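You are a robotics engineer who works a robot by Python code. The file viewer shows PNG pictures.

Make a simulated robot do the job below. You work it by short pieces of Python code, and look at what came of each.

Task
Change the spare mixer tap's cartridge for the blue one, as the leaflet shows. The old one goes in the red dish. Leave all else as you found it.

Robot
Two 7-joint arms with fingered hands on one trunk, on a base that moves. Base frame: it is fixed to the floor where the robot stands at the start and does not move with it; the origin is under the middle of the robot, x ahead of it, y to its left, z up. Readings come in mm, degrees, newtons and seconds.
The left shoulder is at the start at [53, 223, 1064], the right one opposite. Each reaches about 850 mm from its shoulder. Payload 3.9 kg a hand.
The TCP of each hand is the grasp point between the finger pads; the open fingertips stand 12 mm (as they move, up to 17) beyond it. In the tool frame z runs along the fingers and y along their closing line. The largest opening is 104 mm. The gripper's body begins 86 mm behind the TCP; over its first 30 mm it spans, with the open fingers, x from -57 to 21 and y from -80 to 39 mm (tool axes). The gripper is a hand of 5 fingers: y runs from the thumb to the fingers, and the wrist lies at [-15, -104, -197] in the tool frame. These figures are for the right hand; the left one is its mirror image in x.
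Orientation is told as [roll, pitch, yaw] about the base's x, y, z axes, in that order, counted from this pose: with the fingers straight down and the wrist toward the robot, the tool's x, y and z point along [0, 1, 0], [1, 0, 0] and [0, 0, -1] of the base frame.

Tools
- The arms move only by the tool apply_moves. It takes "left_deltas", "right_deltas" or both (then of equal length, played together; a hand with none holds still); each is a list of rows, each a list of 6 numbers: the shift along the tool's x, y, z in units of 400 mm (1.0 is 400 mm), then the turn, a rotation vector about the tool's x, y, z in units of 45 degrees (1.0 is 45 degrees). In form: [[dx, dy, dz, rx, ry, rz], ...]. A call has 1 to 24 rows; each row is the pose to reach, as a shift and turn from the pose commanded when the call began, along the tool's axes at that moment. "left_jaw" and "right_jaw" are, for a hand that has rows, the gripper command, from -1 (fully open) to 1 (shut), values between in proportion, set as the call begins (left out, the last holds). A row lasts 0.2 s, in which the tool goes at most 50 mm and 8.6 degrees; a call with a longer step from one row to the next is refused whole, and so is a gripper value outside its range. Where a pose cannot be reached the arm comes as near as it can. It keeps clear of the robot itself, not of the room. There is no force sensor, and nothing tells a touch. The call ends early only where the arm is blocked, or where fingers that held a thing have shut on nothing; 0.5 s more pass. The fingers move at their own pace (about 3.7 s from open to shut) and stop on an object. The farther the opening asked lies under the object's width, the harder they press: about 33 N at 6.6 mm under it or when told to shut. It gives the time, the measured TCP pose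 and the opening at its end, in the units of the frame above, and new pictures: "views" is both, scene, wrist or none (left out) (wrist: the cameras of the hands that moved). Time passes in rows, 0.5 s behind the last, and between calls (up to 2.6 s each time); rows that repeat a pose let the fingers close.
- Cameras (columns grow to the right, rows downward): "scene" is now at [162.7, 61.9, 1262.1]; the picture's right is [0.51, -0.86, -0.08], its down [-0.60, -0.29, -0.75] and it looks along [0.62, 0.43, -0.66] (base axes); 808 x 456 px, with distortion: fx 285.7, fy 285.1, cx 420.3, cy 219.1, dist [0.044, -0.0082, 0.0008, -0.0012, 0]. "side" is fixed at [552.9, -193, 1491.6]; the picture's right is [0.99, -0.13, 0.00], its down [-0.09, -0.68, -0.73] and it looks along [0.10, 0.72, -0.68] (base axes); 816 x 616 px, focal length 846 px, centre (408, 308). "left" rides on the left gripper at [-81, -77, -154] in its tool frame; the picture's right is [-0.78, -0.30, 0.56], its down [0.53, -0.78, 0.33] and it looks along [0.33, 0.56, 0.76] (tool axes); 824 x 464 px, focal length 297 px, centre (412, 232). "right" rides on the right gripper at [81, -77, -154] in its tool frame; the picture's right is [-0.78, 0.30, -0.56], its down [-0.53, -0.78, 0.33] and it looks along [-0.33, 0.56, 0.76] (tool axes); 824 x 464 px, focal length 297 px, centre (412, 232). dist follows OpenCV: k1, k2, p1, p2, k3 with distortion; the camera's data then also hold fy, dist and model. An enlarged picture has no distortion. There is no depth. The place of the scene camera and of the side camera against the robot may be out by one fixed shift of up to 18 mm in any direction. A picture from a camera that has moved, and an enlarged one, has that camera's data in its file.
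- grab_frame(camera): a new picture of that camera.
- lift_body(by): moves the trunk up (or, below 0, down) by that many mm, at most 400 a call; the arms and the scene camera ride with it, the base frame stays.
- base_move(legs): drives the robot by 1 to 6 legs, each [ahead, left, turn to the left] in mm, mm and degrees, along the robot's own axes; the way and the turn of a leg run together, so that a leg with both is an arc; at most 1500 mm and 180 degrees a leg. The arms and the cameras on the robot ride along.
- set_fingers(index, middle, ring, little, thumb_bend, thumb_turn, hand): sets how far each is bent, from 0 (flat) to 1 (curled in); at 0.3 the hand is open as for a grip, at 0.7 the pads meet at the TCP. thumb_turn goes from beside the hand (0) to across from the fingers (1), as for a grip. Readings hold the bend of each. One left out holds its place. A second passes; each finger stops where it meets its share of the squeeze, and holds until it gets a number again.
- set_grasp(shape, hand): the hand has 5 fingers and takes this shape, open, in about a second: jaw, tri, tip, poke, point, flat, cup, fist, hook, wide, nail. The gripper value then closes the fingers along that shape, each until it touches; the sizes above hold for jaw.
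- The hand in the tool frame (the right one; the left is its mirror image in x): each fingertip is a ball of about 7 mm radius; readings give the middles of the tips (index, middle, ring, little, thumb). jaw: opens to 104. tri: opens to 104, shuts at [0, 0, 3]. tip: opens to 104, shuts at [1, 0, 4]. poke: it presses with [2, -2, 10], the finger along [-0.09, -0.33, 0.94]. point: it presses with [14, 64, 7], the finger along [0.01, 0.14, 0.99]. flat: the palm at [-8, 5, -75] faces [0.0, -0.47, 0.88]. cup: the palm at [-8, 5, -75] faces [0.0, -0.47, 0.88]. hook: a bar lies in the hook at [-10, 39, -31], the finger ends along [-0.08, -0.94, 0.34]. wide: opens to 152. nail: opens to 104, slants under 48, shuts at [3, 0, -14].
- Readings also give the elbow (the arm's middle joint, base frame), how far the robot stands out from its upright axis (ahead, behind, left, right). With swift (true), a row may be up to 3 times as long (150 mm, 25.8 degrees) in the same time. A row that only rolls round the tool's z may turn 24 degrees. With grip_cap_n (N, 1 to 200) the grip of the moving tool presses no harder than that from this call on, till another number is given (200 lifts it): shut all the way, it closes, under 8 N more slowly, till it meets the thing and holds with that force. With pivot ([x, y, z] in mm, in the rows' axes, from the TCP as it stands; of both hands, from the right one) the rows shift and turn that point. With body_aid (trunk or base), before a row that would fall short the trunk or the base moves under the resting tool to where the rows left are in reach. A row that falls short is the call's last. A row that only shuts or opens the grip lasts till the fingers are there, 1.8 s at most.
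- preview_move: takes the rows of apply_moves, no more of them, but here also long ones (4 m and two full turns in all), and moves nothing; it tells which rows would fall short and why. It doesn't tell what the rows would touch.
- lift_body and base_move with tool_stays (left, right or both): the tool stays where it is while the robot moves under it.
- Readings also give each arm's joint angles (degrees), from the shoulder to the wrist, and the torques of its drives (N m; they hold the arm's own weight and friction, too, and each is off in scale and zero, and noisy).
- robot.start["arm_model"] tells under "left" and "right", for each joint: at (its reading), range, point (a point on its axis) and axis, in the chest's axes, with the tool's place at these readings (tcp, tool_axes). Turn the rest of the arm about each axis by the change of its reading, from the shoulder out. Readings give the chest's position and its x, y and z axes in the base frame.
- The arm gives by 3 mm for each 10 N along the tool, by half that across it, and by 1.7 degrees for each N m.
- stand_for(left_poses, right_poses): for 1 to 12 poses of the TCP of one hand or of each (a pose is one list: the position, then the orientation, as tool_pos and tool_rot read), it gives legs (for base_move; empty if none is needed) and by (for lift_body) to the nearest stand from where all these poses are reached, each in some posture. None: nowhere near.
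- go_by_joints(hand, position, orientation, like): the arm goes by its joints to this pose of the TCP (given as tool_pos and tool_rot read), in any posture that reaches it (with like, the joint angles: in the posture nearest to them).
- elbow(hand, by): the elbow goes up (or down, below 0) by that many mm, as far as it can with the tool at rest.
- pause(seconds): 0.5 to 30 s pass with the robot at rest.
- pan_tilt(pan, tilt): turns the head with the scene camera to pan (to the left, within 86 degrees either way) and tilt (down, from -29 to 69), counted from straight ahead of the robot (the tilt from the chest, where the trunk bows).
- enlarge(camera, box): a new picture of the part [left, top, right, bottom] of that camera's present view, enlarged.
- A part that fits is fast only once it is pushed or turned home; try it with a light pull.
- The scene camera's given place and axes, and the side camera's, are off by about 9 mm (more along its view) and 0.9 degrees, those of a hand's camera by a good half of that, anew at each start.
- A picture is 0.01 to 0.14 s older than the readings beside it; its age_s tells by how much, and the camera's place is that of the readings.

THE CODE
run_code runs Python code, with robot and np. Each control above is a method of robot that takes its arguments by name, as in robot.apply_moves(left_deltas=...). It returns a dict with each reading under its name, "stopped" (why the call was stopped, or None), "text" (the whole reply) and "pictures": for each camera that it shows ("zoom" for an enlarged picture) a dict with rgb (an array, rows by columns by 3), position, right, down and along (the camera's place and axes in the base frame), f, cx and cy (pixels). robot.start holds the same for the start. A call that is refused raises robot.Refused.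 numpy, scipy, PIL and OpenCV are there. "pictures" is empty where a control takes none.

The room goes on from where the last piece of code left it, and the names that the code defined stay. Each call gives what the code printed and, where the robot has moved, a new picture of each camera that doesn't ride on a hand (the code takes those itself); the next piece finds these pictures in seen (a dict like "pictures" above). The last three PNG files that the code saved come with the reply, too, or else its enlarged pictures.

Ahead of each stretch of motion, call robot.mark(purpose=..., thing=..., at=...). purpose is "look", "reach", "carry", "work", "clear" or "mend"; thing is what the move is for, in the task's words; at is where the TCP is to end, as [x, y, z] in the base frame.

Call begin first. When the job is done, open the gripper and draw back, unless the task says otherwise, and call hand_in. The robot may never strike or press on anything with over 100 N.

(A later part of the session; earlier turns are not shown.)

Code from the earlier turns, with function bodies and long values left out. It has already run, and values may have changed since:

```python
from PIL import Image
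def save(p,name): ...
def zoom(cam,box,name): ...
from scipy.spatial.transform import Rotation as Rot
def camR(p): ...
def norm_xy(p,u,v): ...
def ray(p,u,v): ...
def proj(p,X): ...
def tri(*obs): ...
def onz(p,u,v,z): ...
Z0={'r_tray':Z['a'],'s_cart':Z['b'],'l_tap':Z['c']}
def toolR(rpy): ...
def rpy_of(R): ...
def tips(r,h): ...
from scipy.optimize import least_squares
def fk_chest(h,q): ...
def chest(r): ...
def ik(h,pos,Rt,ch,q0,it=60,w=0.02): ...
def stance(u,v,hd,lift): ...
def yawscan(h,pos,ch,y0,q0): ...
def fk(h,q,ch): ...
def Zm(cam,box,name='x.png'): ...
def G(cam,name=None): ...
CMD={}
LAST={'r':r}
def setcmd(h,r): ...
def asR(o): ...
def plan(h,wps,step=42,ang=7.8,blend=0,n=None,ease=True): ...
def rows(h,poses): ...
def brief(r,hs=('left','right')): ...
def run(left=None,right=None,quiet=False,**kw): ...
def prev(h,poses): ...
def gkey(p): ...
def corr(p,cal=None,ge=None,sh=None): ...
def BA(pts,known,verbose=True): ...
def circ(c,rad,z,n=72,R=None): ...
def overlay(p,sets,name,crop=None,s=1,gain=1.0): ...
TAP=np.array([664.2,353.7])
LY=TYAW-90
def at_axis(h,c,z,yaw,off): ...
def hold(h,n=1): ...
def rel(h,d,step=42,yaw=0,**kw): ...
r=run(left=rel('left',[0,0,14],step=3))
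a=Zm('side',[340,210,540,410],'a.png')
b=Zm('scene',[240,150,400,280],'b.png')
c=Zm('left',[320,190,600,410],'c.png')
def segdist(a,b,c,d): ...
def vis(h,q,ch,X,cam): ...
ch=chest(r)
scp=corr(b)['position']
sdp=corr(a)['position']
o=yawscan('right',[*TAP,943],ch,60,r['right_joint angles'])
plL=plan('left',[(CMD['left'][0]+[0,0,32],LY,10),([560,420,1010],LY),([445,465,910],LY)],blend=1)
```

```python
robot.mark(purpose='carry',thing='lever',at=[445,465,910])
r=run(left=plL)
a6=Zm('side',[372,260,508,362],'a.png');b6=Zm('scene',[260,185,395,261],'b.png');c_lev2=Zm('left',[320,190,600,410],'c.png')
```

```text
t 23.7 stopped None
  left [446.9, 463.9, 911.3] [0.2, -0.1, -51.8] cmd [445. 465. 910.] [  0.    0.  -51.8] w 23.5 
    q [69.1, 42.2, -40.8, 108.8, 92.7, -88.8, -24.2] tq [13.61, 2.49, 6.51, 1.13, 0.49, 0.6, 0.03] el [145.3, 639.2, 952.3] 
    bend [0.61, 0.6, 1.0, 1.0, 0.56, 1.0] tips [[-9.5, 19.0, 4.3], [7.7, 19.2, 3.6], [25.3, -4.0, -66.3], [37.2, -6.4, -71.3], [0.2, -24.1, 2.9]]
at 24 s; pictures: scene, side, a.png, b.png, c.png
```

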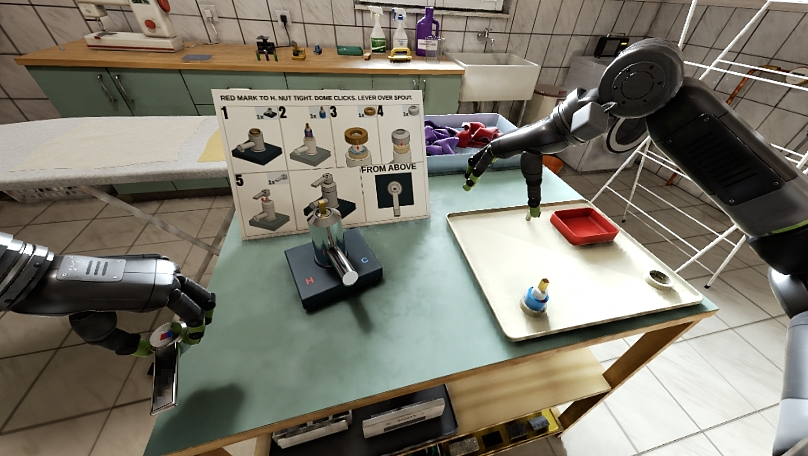

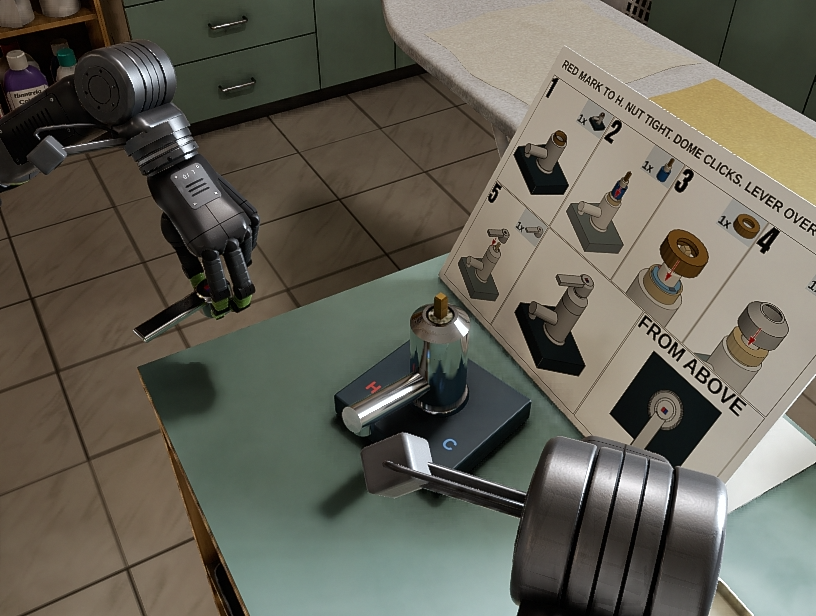

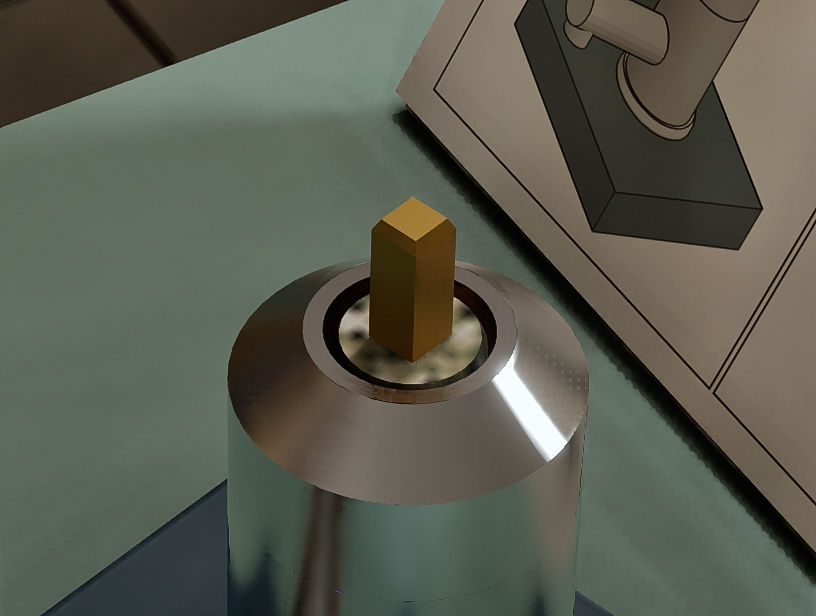

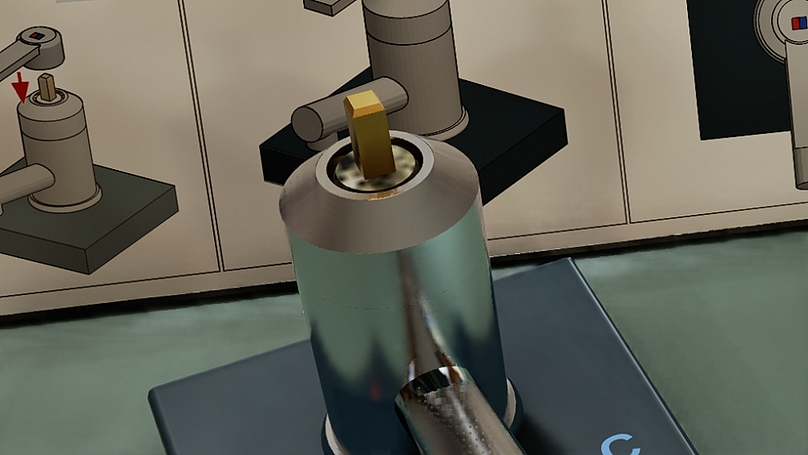

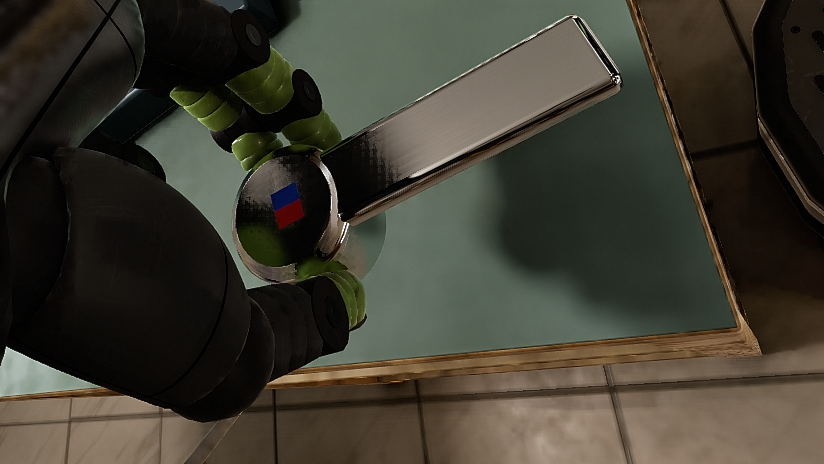

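```python
print('stem top',tri((corr(a6),414,219),(corr(b6),364,99.5)))
for uv in[(413,197),(446,217),(415,241),(382,220)]: print(onz(corr(a6),*uv,982.5).round(1))
robot.mark(purpose='reach',thing='dome',at=[664,354,943])
r=robot.set_grasp(shape='tri',hand='right')
DY=5
pl=plan('right',[([*TAP,1015],DY)])
t=prev('right',pl)
if t.startswith('every'): r=run(right=pl,right_jaw=-0.5)
def look(sidebox=(340,210,540,410),scenebox=(240,150,400,280),rbox=(244,190,524,410),sets=None):
    global a,b,c
    a=Zm('side',sidebox,'a.png');b=Zm('scene',scenebox,'b.png');c=Zm('right',rbox,'c.png')
    if sets is not None:
        for p,n in((a,'a.png'),(b,'b.png'),(c,'c.png')): overlay(p,sets,n)
    return a,b,c
L7=look(sets=[circ(TAP,28,949.5),circ(TAP,28,928.5),tips(r,'right')[[0,1,4]]]); r7=r
```

```text
stem top (array([664.9, 352.9, 982.9]), [0.0, 0.0])
[665.7 358.2 982.5]
[669.8 353.1 982.5]
[664.3 348.4 982.5]
[660.2 353.8 982.5]
9 every row is in reach
right fingertips at the last pose, as now bent (base frame): [[721.0, 367.0, 1012.0], [724.0, 350.0, 1011.0], [658.0, 328.0, 1067.0], [658.0, 316.0, 1072.0], [605.0, 349.0, 1013.0]]
t 27.8 stopped None
  right [666.3, 354.9, 1014.4] [0.0, 0.1, 4.8] cmd [ 664.2  353.7 1015. ] [0. 0. 5.] w 77.3 
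    q [110.8, 18.4, -79.4, 85.7, 62.3, -104.9, 84.8] tq [16.41, 1.05, 5.71, -1.27, -0.75, -0.1, -0.06] el [591.3, 40.4, 1130.9] 
    bend [0.4, 0.4, 0.95, 0.96, 0.4, 0.99] tips [[8.7, 46.3, 3.7], [-9.0, 46.4, 4.6], [-24.6, -7.4, -55.3], [-37.0, -8.1, -62.1], [0.7, -47.2, 3.1]]
at 28 s; pictures: scene, side, a.png, b.png, c.png
```

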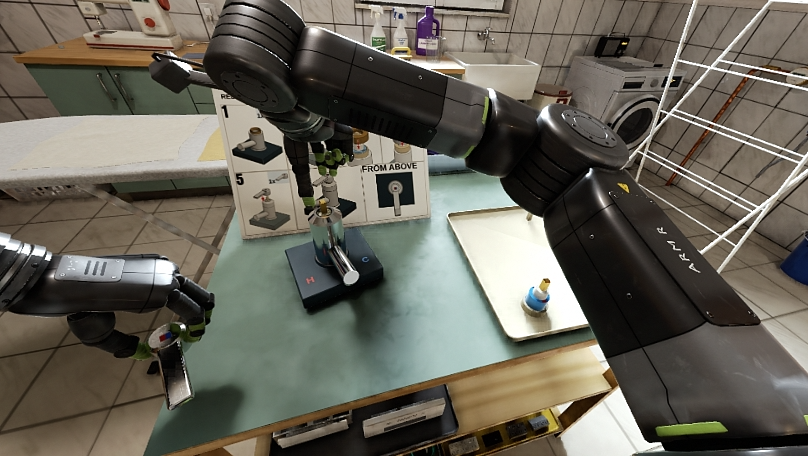

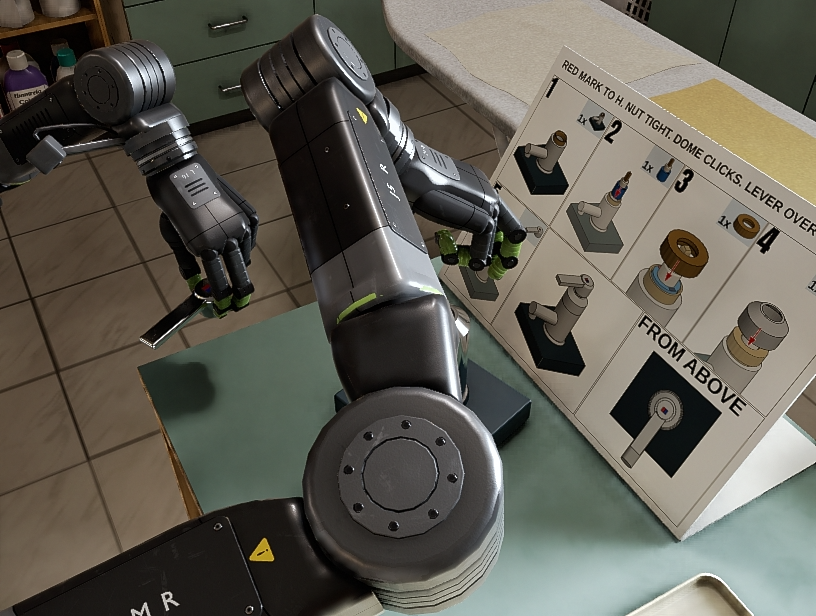

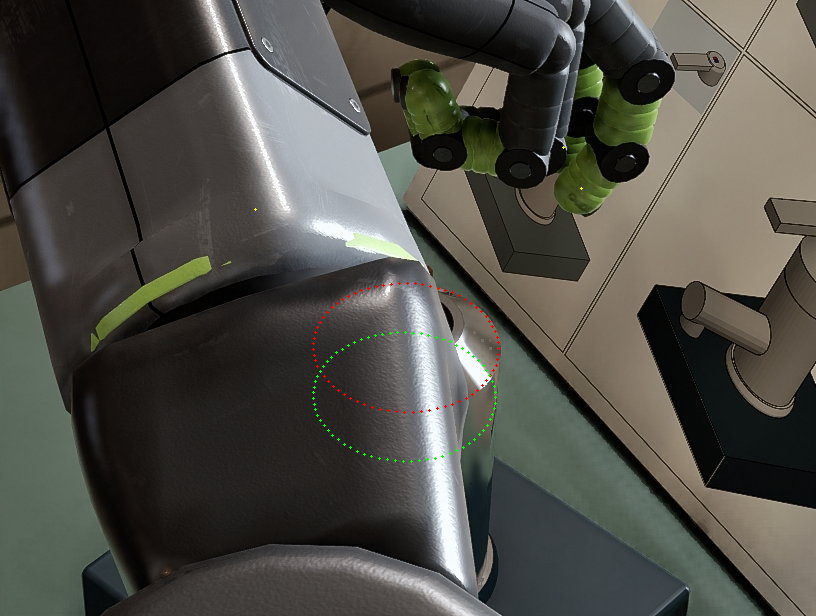

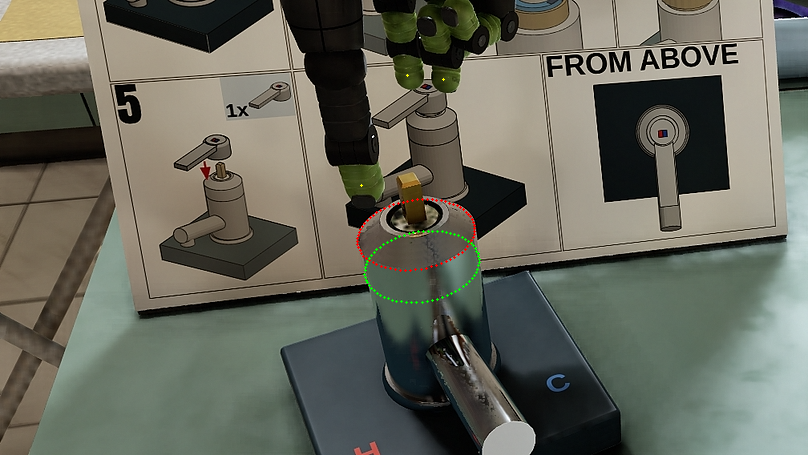

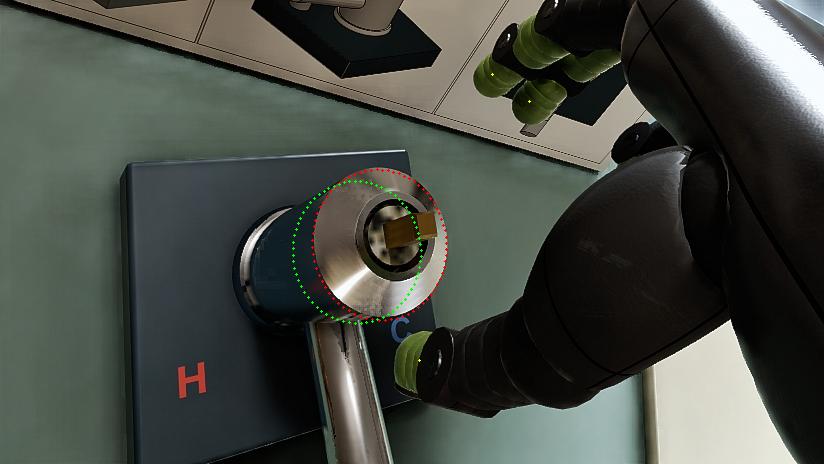

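```python
brief(r,['left'])
a=Zm('side',[120,250,280,370],'a.png');b=Zm('scene',[90,300,260,420],'b.png');c_lev3=Zm('left',[320,190,600,410],'c.png')
```

```text
t 27.8 stopped None
  left [445.9, 464.6, 911.5] [0.2, -0.1, -51.8] cmd [445. 465. 910.] [  0.    0.  -51.8] w 23.2 
    q [69.2, 42.3, -40.7, 109.2, 92.8, -88.9, -23.9] tq [12.81, 2.91, 6.77, 0.96, 0.4, 0.69, 0.02] el [145.2, 637.7, 950.7] 
    bend [0.6, 0.61, 1.0, 1.0, 0.56, 1.0] tips [[-7.1, 19.9, 3.8], [9.0, 19.0, 3.8], [25.3, -4.0, -66.3], [37.2, -6.4, -71.3], [-3.5, -24.4, 3.0]]
at 28 s; pictures: a.png, b.png, c.png
```

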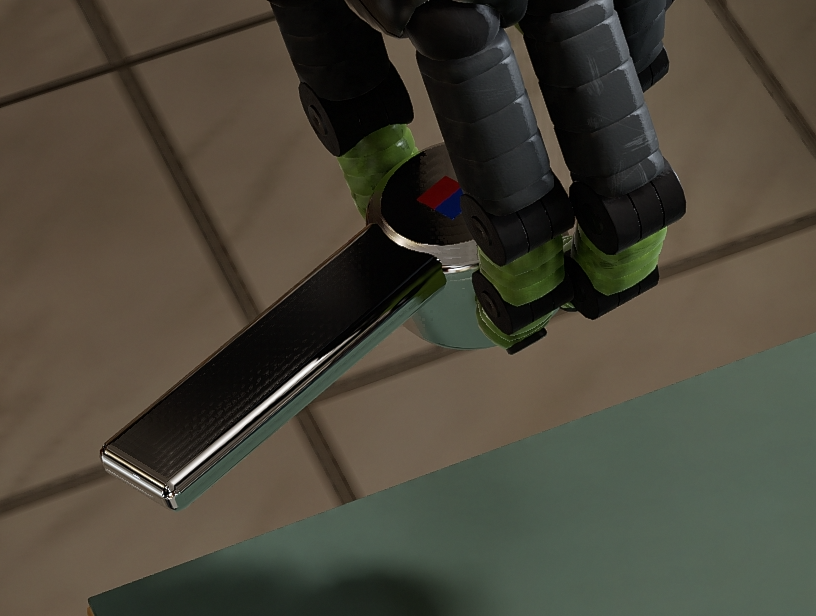

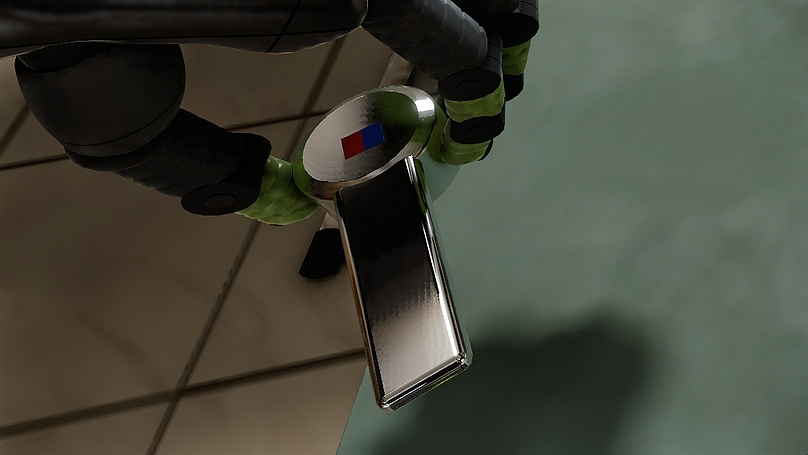

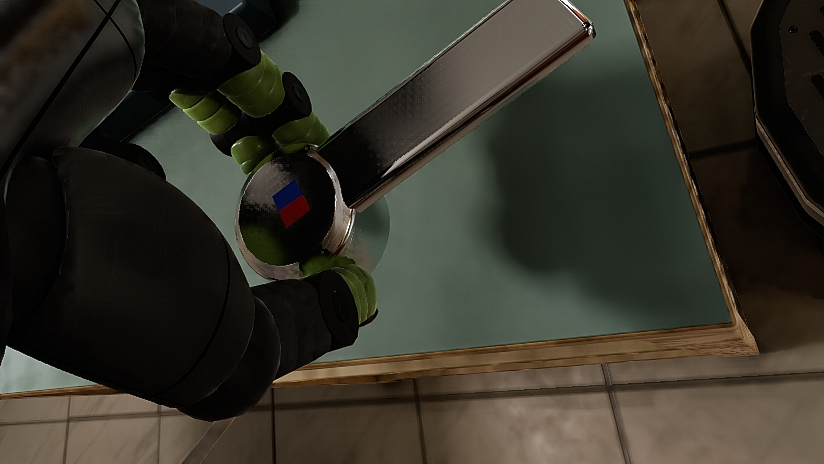

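```python
robot.mark(purpose='reach',thing='dome',at=[664,354,943])
r=run(left=plan('left',[([470,425,890],LY)],n=4),right=plan('right',[([662.8,352.7,943.5],DY)],n=4),grip_cap_n=14)
c_lev4=Zm('left',[320,170,620,410],'d.png')
r=run(right=hold('right'),right_jaw=1,grip_cap_n=28)
L8=look(sets=[circ(TAP,28,949.5),circ(TAP,28,928.5),tips(r,'right')[[0,1,4]]]); r8=r
brief(r,['left'])
c_lev5=Zm('left',[320,170,620,410],'d.png')
Image.fromarray(np.vstack([c_lev4['rgb'],c_lev5['rgb']])).save('d.png')
```

```text
t 29.8 stopped None
  left [471.6, 424.3, 892.2] [0.2, -0.1, -51.8] cmd [470. 425. 890.] [  0.    0.  -51.8] w 27.9 
    q [68.6, 36.1, -45.1, 108.8, 86.7, -86.1, -20.3] tq [13.6, 1.26, 6.73, 1.05, 0.29, 0.65, -0.01] el [177.6, 621.6, 940.5] 
    bend [0.6, 0.6, 1.0, 1.0, 0.58, 1.0] tips [[-7.3, 18.8, 4.1], [8.0, 21.2, 4.3], [25.3, -4.0, -66.3], [37.2, -6.4, -71.3], [0.2, -25.0, 2.5]]
  right [663.7, 352.5, 942.7] [0.0, 0.1, 4.8] cmd [662.8 352.7 943.5] [0. 0. 5.] w 77.3 
    q [103.4, 20.4, -82.8, 90.9, 57.3, -100.8, 89.8] tq [16.53, 0.94, 6.0, -1.2, -0.82, -0.06, -0.11] el [597.4, 28.6, 1092.2] 
    bend [0.4, 0.4, 0.95, 0.96, 0.4, 0.99] tips [[8.7, 46.3, 3.7], [-9.0, 46.4, 4.6], [-24.6, -7.4, -55.3], [-37.0, -8.1, -62.1], [0.7, -47.2, 3.1]]
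t 31.7 stopped None
  right [663.6, 352.5, 942.5] [0.0, 0.1, 4.8] cmd [662.8 352.7 943.5] [0. 0. 5.] w 43.0 
    q [103.4, 20.4, -82.8, 91.0, 57.3, -100.8, 89.8] tq [16.55, 0.67, 6.15, -1.39, -0.84, -0.1, -0.07] el [597.4, 28.6, 1092.2] 
    bend [0.51, 0.53, 0.98, 0.99, 0.55, 1.0] tips [[9.1, 31.7, 3.4], [-8.5, 29.9, 3.5], [-25.2, -7.4, -59.9], [-35.6, -7.7, -65.3], [0.3, -31.5, 2.8]]
t 31.7 stopped None
  left [471.5, 424.2, 892.3] [0.2, -0.1, -51.8] cmd [470. 425. 890.] [  0.    0.  -51.8] w 27.7 
    q [68.6, 36.1, -45.1, 108.8, 86.7, -86.1, -20.3] tq [13.37, 2.02, 7.01, 1.33, 0.38, 0.72, 0.02] el [177.6, 621.6, 940.5] 
    bend [0.6, 0.6, 1.0, 1.0, 0.57, 1.0] tips [[-8.8, 19.4, 4.0], [8.2, 20.0, 4.2], [25.3, -4.0, -66.3], [37.2, -6.4, -71.3], [-0.5, -25.9, 2.4]]
at 32 s; pictures: scene, side, b.png, c.png, d.png
```

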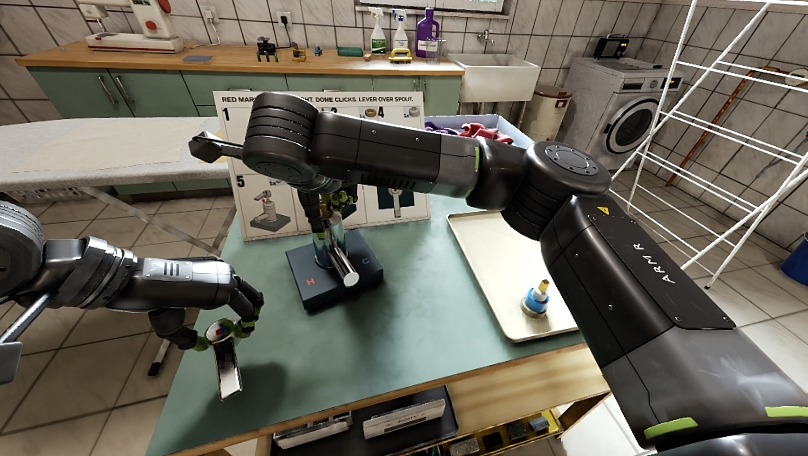

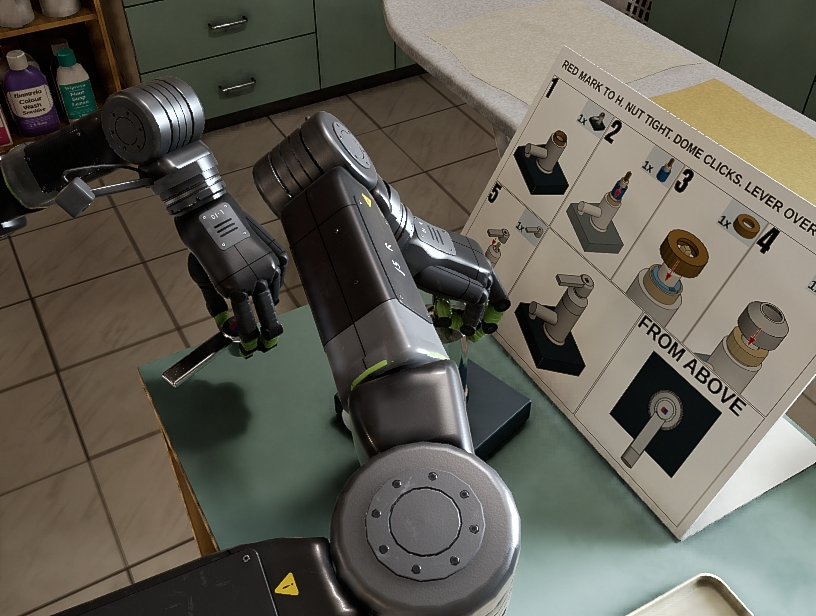

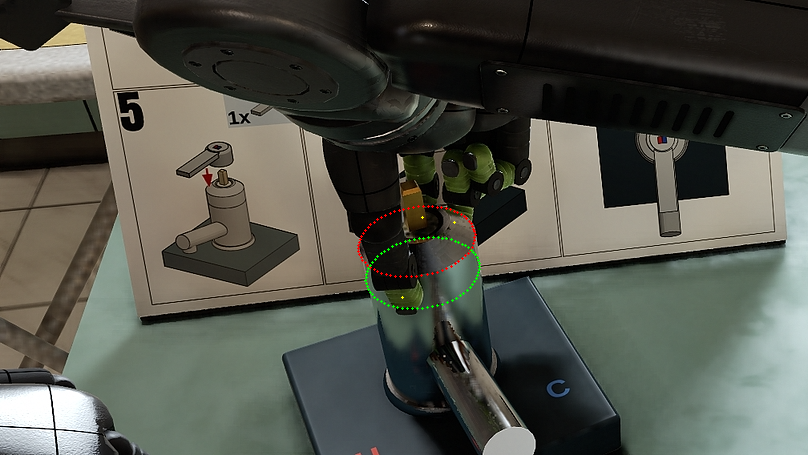

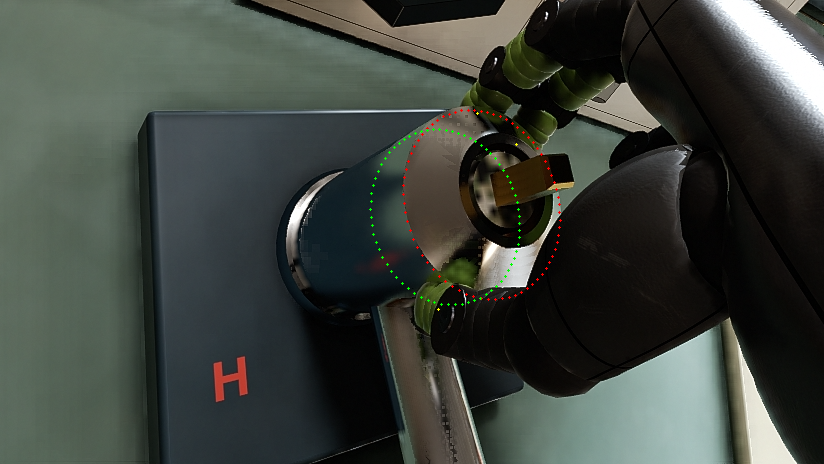

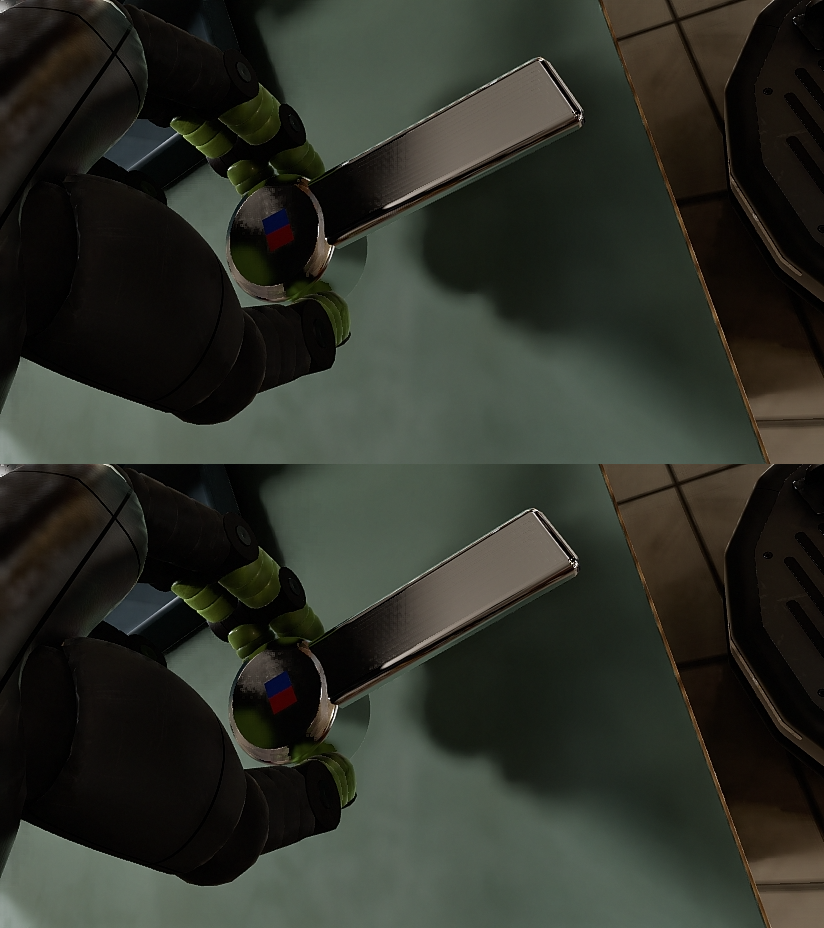

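```python
DOME_CMD=(CMD['right'][0].copy(),CMD['right'][1].copy())
robot.mark(purpose='work',thing='dome',at=[664,354,1010])
r=run(right=rel('right',[0,0,16],step=3.5))
L9=look(); r9=r
def levpic(name='d.png'):
    p=Zm('left',[320,170,620,410],name); r=LAST['r']; print('L',r['left_gripper_width'],r['left_fingertips'][:2],r['left_fingertips'][4]); return p
c_lev6=levpic()
```

```text
t 33.9 stopped None
  right [663.4, 353.0, 958.8] [0.1, 0.1, 4.8] cmd [662.8 352.7 959.5] [0. 0. 5.] w 41.6 
    q [104.8, 20.0, -81.6, 90.3, 58.3, -102.1, 88.9] tq [15.74, 0.29, 6.08, -0.28, -0.46, -0.24, -0.07] el [596.8, 29.8, 1101.9] 
    bend [0.51, 0.52, 1.0, 1.0, 0.55, 1.0] tips [[10.3, 32.0, 4.1], [-8.5, 29.9, 3.5], [-25.4, -4.8, -66.1], [-37.2, -5.6, -71.3], [0.3, -31.5, 2.8]]
L 28.2 [[-8.8, 19.4, 4.0], [8.3, 21.1, 3.8]] [0.3, -26.3, 3.4]
at 34 s; pictures: scene, side, b.png, c.png, d.png
```

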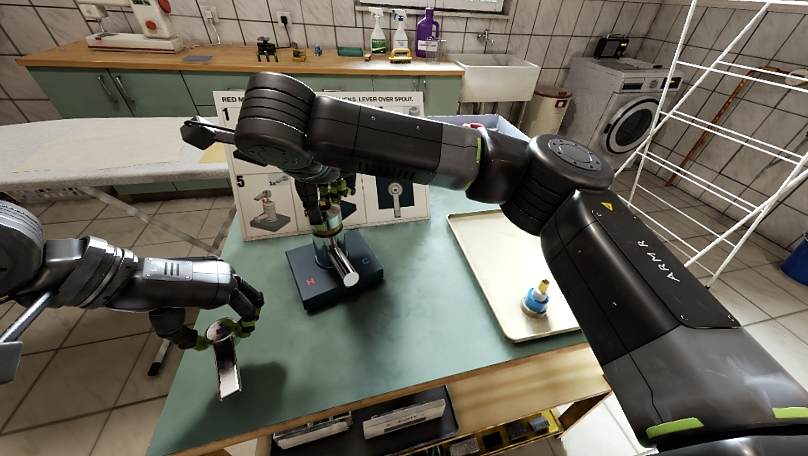

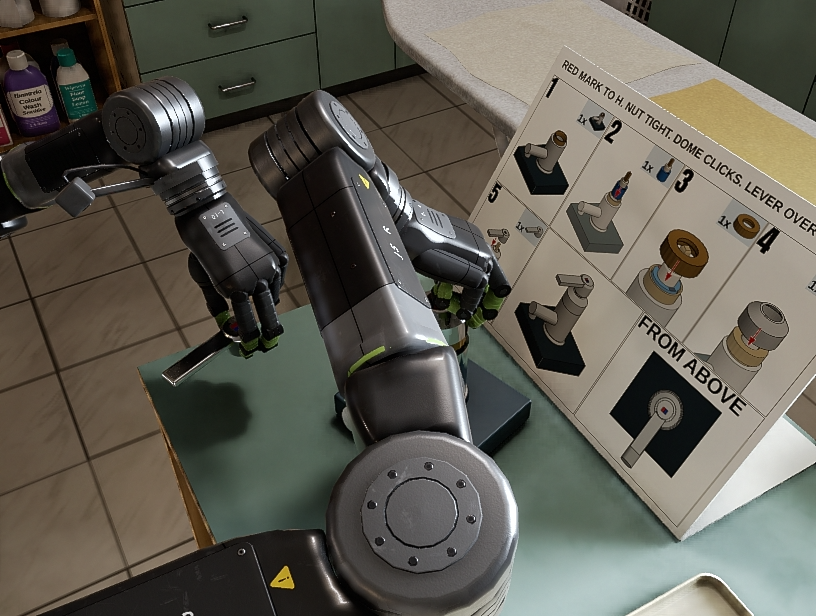

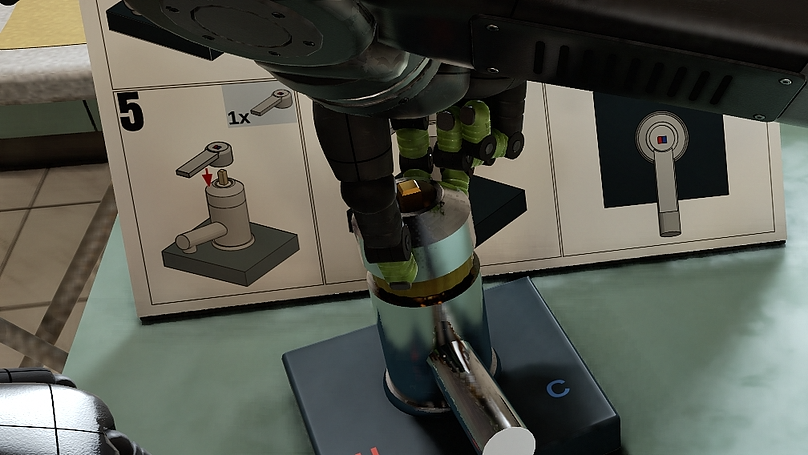

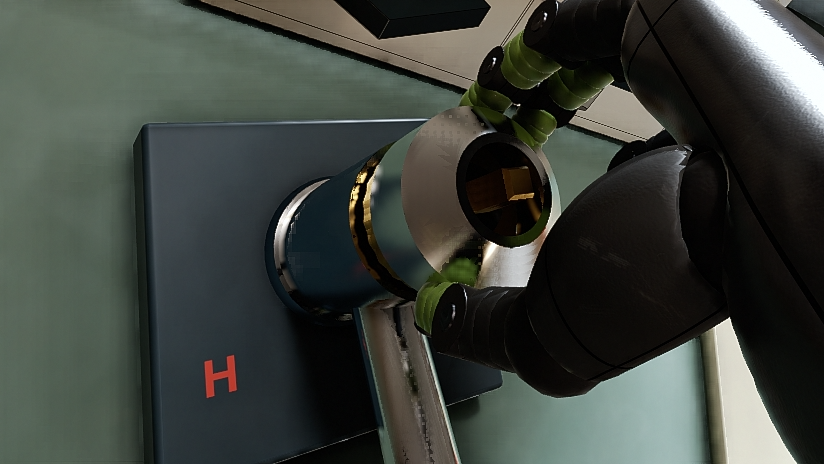

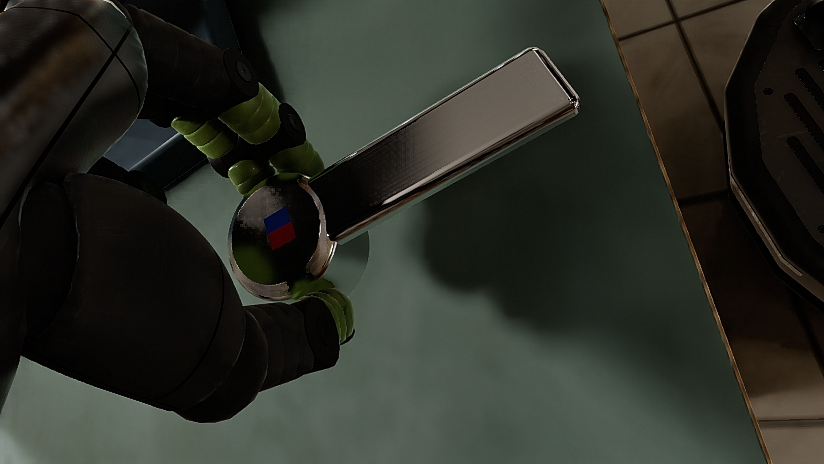

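```python
print(tri((corr(Z0['s_tap2']),268,417),(corr(Z0['r_tap']),83,279),(corr(Z0['l_tap']),463,442),(corr(Z0['s_tap']),260,424)))
DP=np.array([700,165.])
robot.mark(purpose='carry',thing='dome',at=[700,165,835])
p0=CMD['right'][0]
pl=plan('right',[([p0[0],p0[1],1020],DY,20),([682,255,1012],DY),([*DP,900],DY),([*DP,850],DY,25),([*DP,835],DY,7)],blend=0.8)
t=prev('right',pl)
if t.startswith('every'): r=run(right=pl,grip_cap_n=16)
L10=look(sidebox=(372,270,508,372),scenebox=(270,190,480,310)); r10=r
```

```text
(array([560. , 365.7, 823.2]), [0.8, 0.8, 2.3, 1.2])
14 every row is in reach
right fingertips at the last pose, as now bent (base frame): [[731.0, 178.0, 831.0], [731.0, 159.0, 831.0], [697.0, 139.0, 901.0], [698.0, 128.0, 906.0], [669.0, 162.0, 832.0]]
t 37.7 stopped None
  right [699.7, 165.3, 834.1] [0.1, 0.1, 4.8] cmd [700. 165. 835.] [0. 0. 5.] w 44.8 
    q [92.7, 54.7, -88.6, 116.5, 48.5, -86.9, 88.6] tq [12.84, 0.63, 6.22, -0.3, -0.79, -0.16, -0.06] el [584.5, -161.0, 1046.0] 
    bend [0.51, 0.53, 1.0, 1.0, 0.54, 1.0] tips [[9.1, 31.0, 3.8], [-8.5, 29.9, 3.5], [-25.4, -4.8, -66.1], [-37.2, -5.6, -71.3], [0.5, -32.5, 3.5]]
at 38 s; pictures: scene, side, a.png, b.png, c.png
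```

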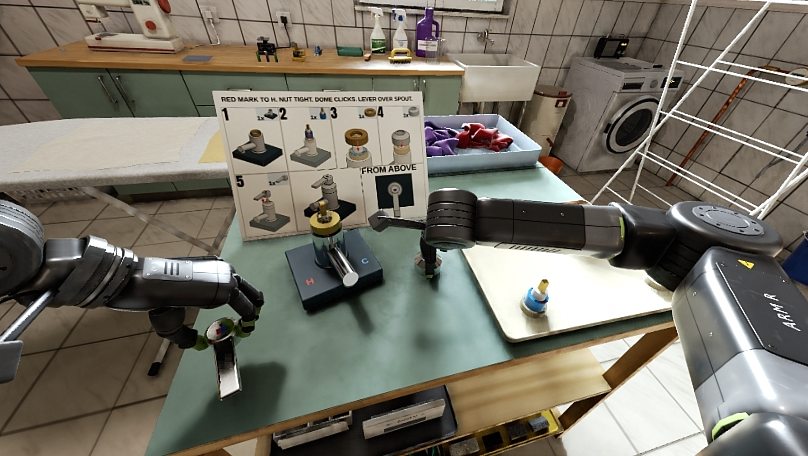

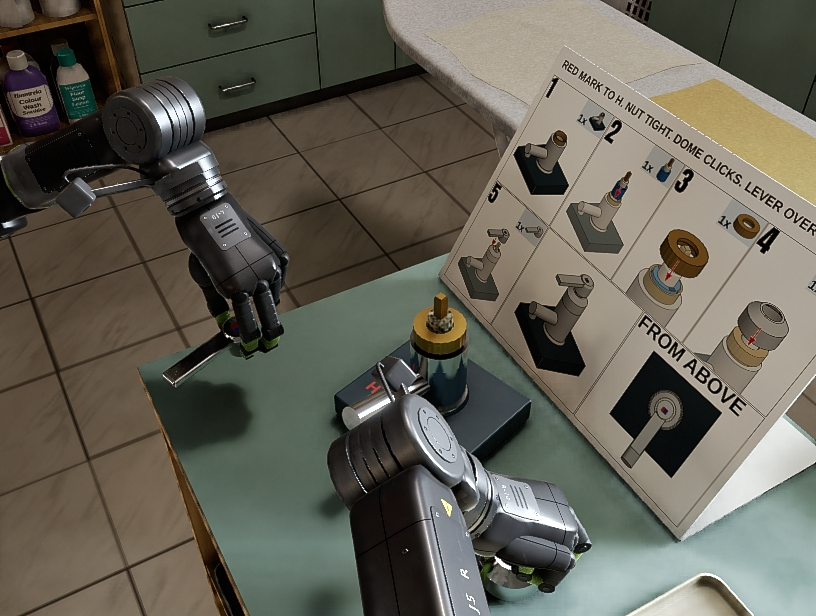

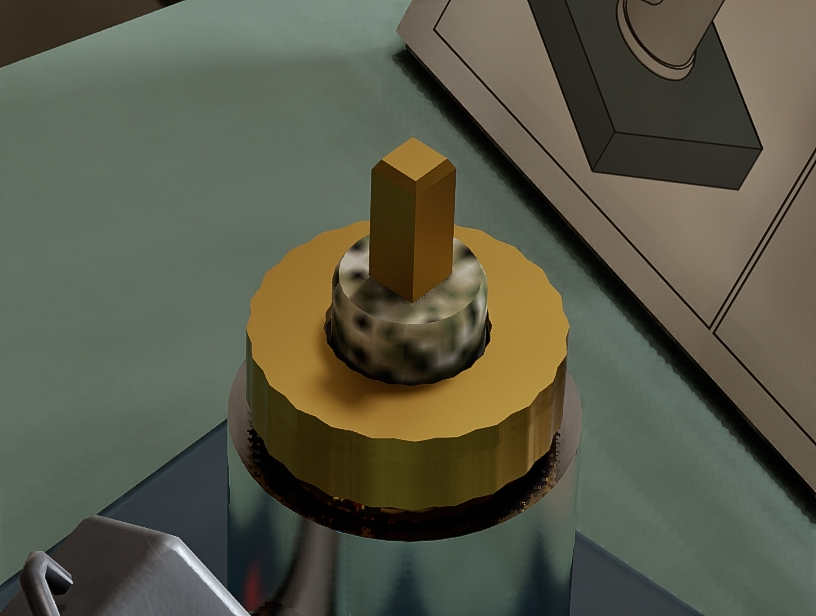

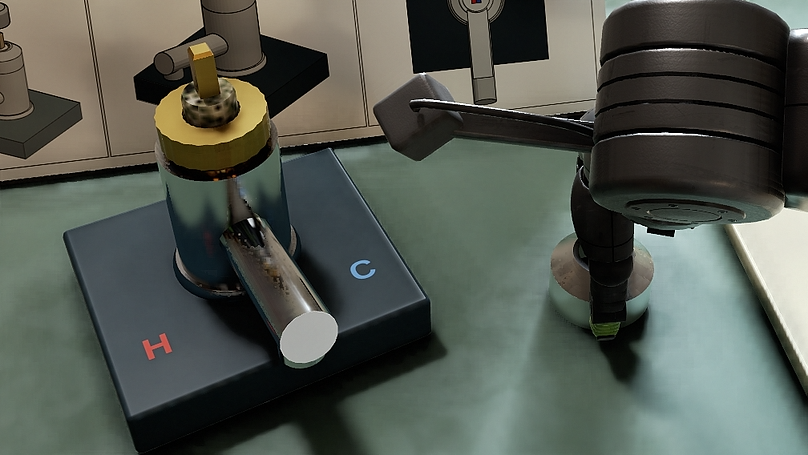

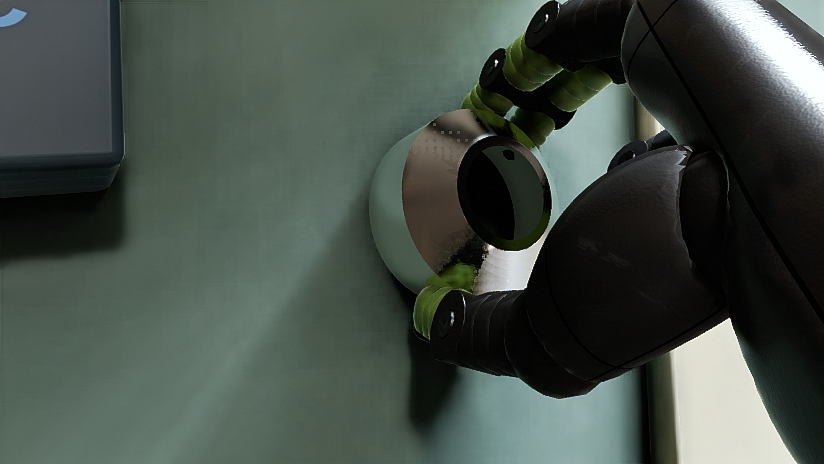

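```python
a10,b10,c10=L10
b10z=Zm('scene',[260,185,395,261]); l10=G('left')
print(proj(corr(l10),[*TAP,940]))
def fitcirc(obs,x0,fix=None):
    """obs: list of (pic,[uv..]); horizontal circle x,y,z,r"""
    x0=np.array(x0,float); free=[i for i in range(4) if not fix or i not in fix]
    def res(v):
        x=x0.copy();x[free]=v
        return np.array([np.linalg.norm(onz(q,u,w,x[2])[:2]-x[:2])-x[3] for q,uv in obs for u,w in uv])
    s=least_squares(res,x0[free]); x0[free]=s.x; return x0.round(2),np.abs(s.fun).max().round(2)
qa=corr(a10)
print('stem top',onz(qa,414,159,982.3))
TS=np.array([664.9,353.6])
def zon(q,u,v,c):
    o,d=ray(q,u,v); t=((np.array(c)-o[:2])@d[:2])/(d[:2]@d[:2]); return (o+t*d).round(2)
print('stem',zon(qa,414,159,TS))
print('nut top',fitcirc([(qa,[(246,330),(569,327),(416,440),(335,426),(498,418),(553,374),(262,372),(266,273),(549,272),(480,230),(337,229)])],[*TS,947,25],fix=[1]))
print('collar top',fitcirc([(qa,[(339,272),(483,274),(410,323),(360,308),(462,308)])],[*TS,960,11],fix=[1]))
print('body top',fitcirc([(qa,[(228,415),(582,418),(405,541),(300,516),(520,510)])],[*TS,928,28],fix=[1]))
print('nut bottom',fitcirc([(qa,[(413,510),(334,496),(495,488)])],[*TS,930,25],fix=[0,1,3]))
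sets=[circ(TS,25,947),circ(TS,25,932),circ(TS,28,928.5)]
overlay(a10,sets,'a.png');overlay(b10z,sets,'b.png');
```

```text
[234.38882533 167.8233904 ]
stem top [665.03650593 353.52905912 982.3       ]
stem [665.04 353.57 982.26]
nut top (array([664.89, 353.6 , 947.44,  24.87]), np.float64(0.63))
collar top (array([665.09, 353.6 , 958.59,  11.06]), np.float64(0.13))
body top (array([664.74, 353.6 , 928.31,  27.92]), np.float64(0.31))
nut bottom (array([664.9 , 353.6 , 932.34,  25.  ]), np.float64(0.49))
at 38 s; pictures: x.png, a.png, b.png
```

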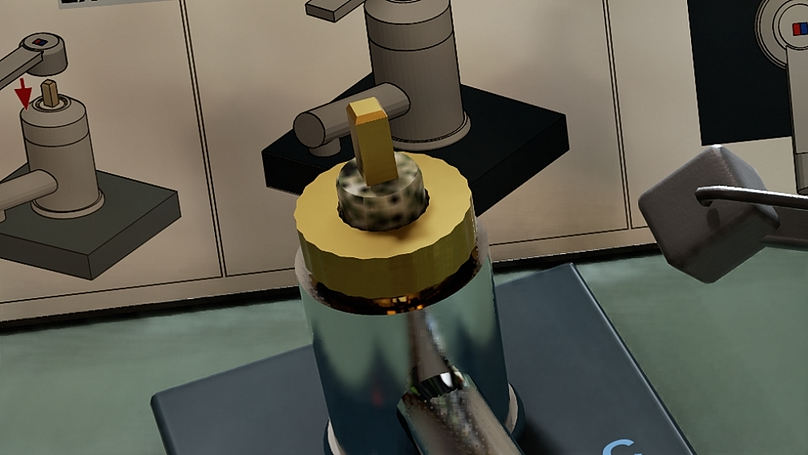

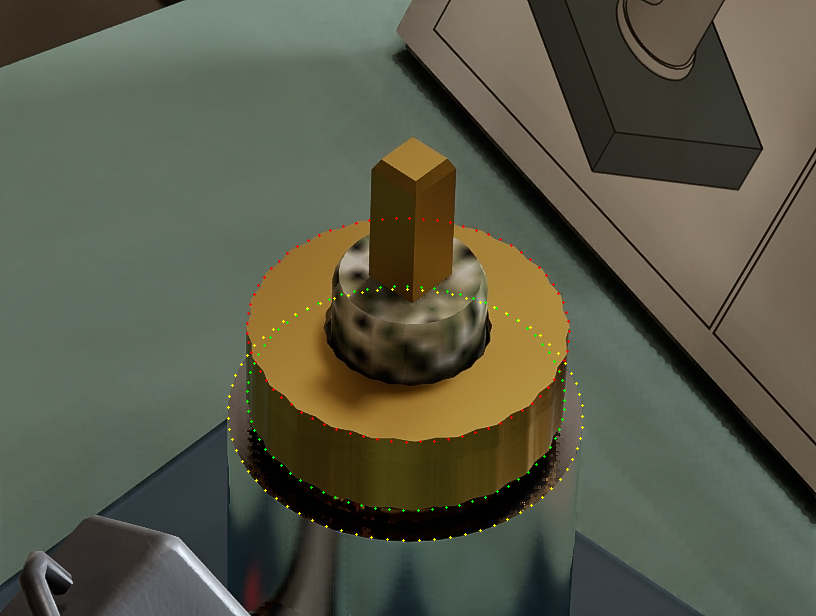

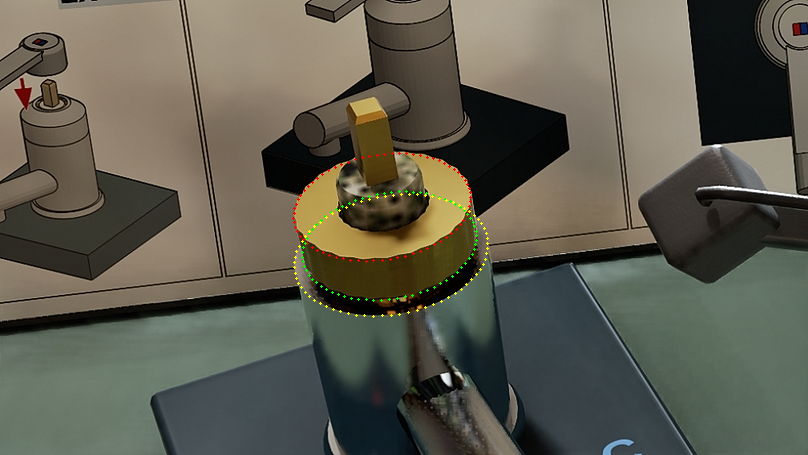

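```python
robot.mark(purpose='clear',thing='dome',at=[700,165,835])
r=run(right=hold('right'),right_jaw=-0.38,quiet=True)
c11=Zm('right',(244,190,524,410)); r11=r
TC=np.array([663.5,353.3])
robot.mark(purpose='reach',thing='nut',at=[664,354,944])
pl=plan('right',[([*DP,890],DY,30),([682,270,1012],-10),([*TC,1018],-20),([*TC,945],-20,22)],blend=0.8)
t=prev('right',pl)
if t.startswith('every'): r=run(right=pl)
L12=look(sets=[circ(TAP,25,947.4),circ(TAP,28,928.5),tips(r,'right')[[0,1,4]]]); r12=r
c_lev7=levpic()
```

```text
13 every row is in reach
right fingertips at the last pose, as now bent (base frame): [[707.0, 347.0, 941.0], [701.0, 330.0, 941.0], [648.0, 332.0, 1001.0], [643.0, 321.0, 1008.0], [621.0, 369.0, 942.0]]
t 43.1 stopped None
  right [663.6, 354.0, 943.5] [-0.1, 0.2, -20.0] cmd [663.5 353.3 945. ] [  0.   0. -20.] w 73.2 
    q [119.4, 11.3, -104.7, 80.4, 78.4, -99.5, 114.5] tq [15.99, 1.72, 4.87, -2.84, -0.79, -0.39, -0.12] el [569.4, 69.8, 1171.4] 
    bend [0.42, 0.42, 0.95, 0.96, 0.41, 0.99] tips [[8.9, 42.5, 3.7], [-9.1, 42.4, 4.0], [-24.5, -7.3, -54.6], [-37.0, -7.6, -62.4], [0.2, -45.0, 3.1]]
L 28.5 [[-8.8, 19.4, 4.0], [9.1, 21.0, 3.7]] [-0.1, -24.6, 2.9]
at 43 s; pictures: scene, side, b.png, c.png, d.png
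```

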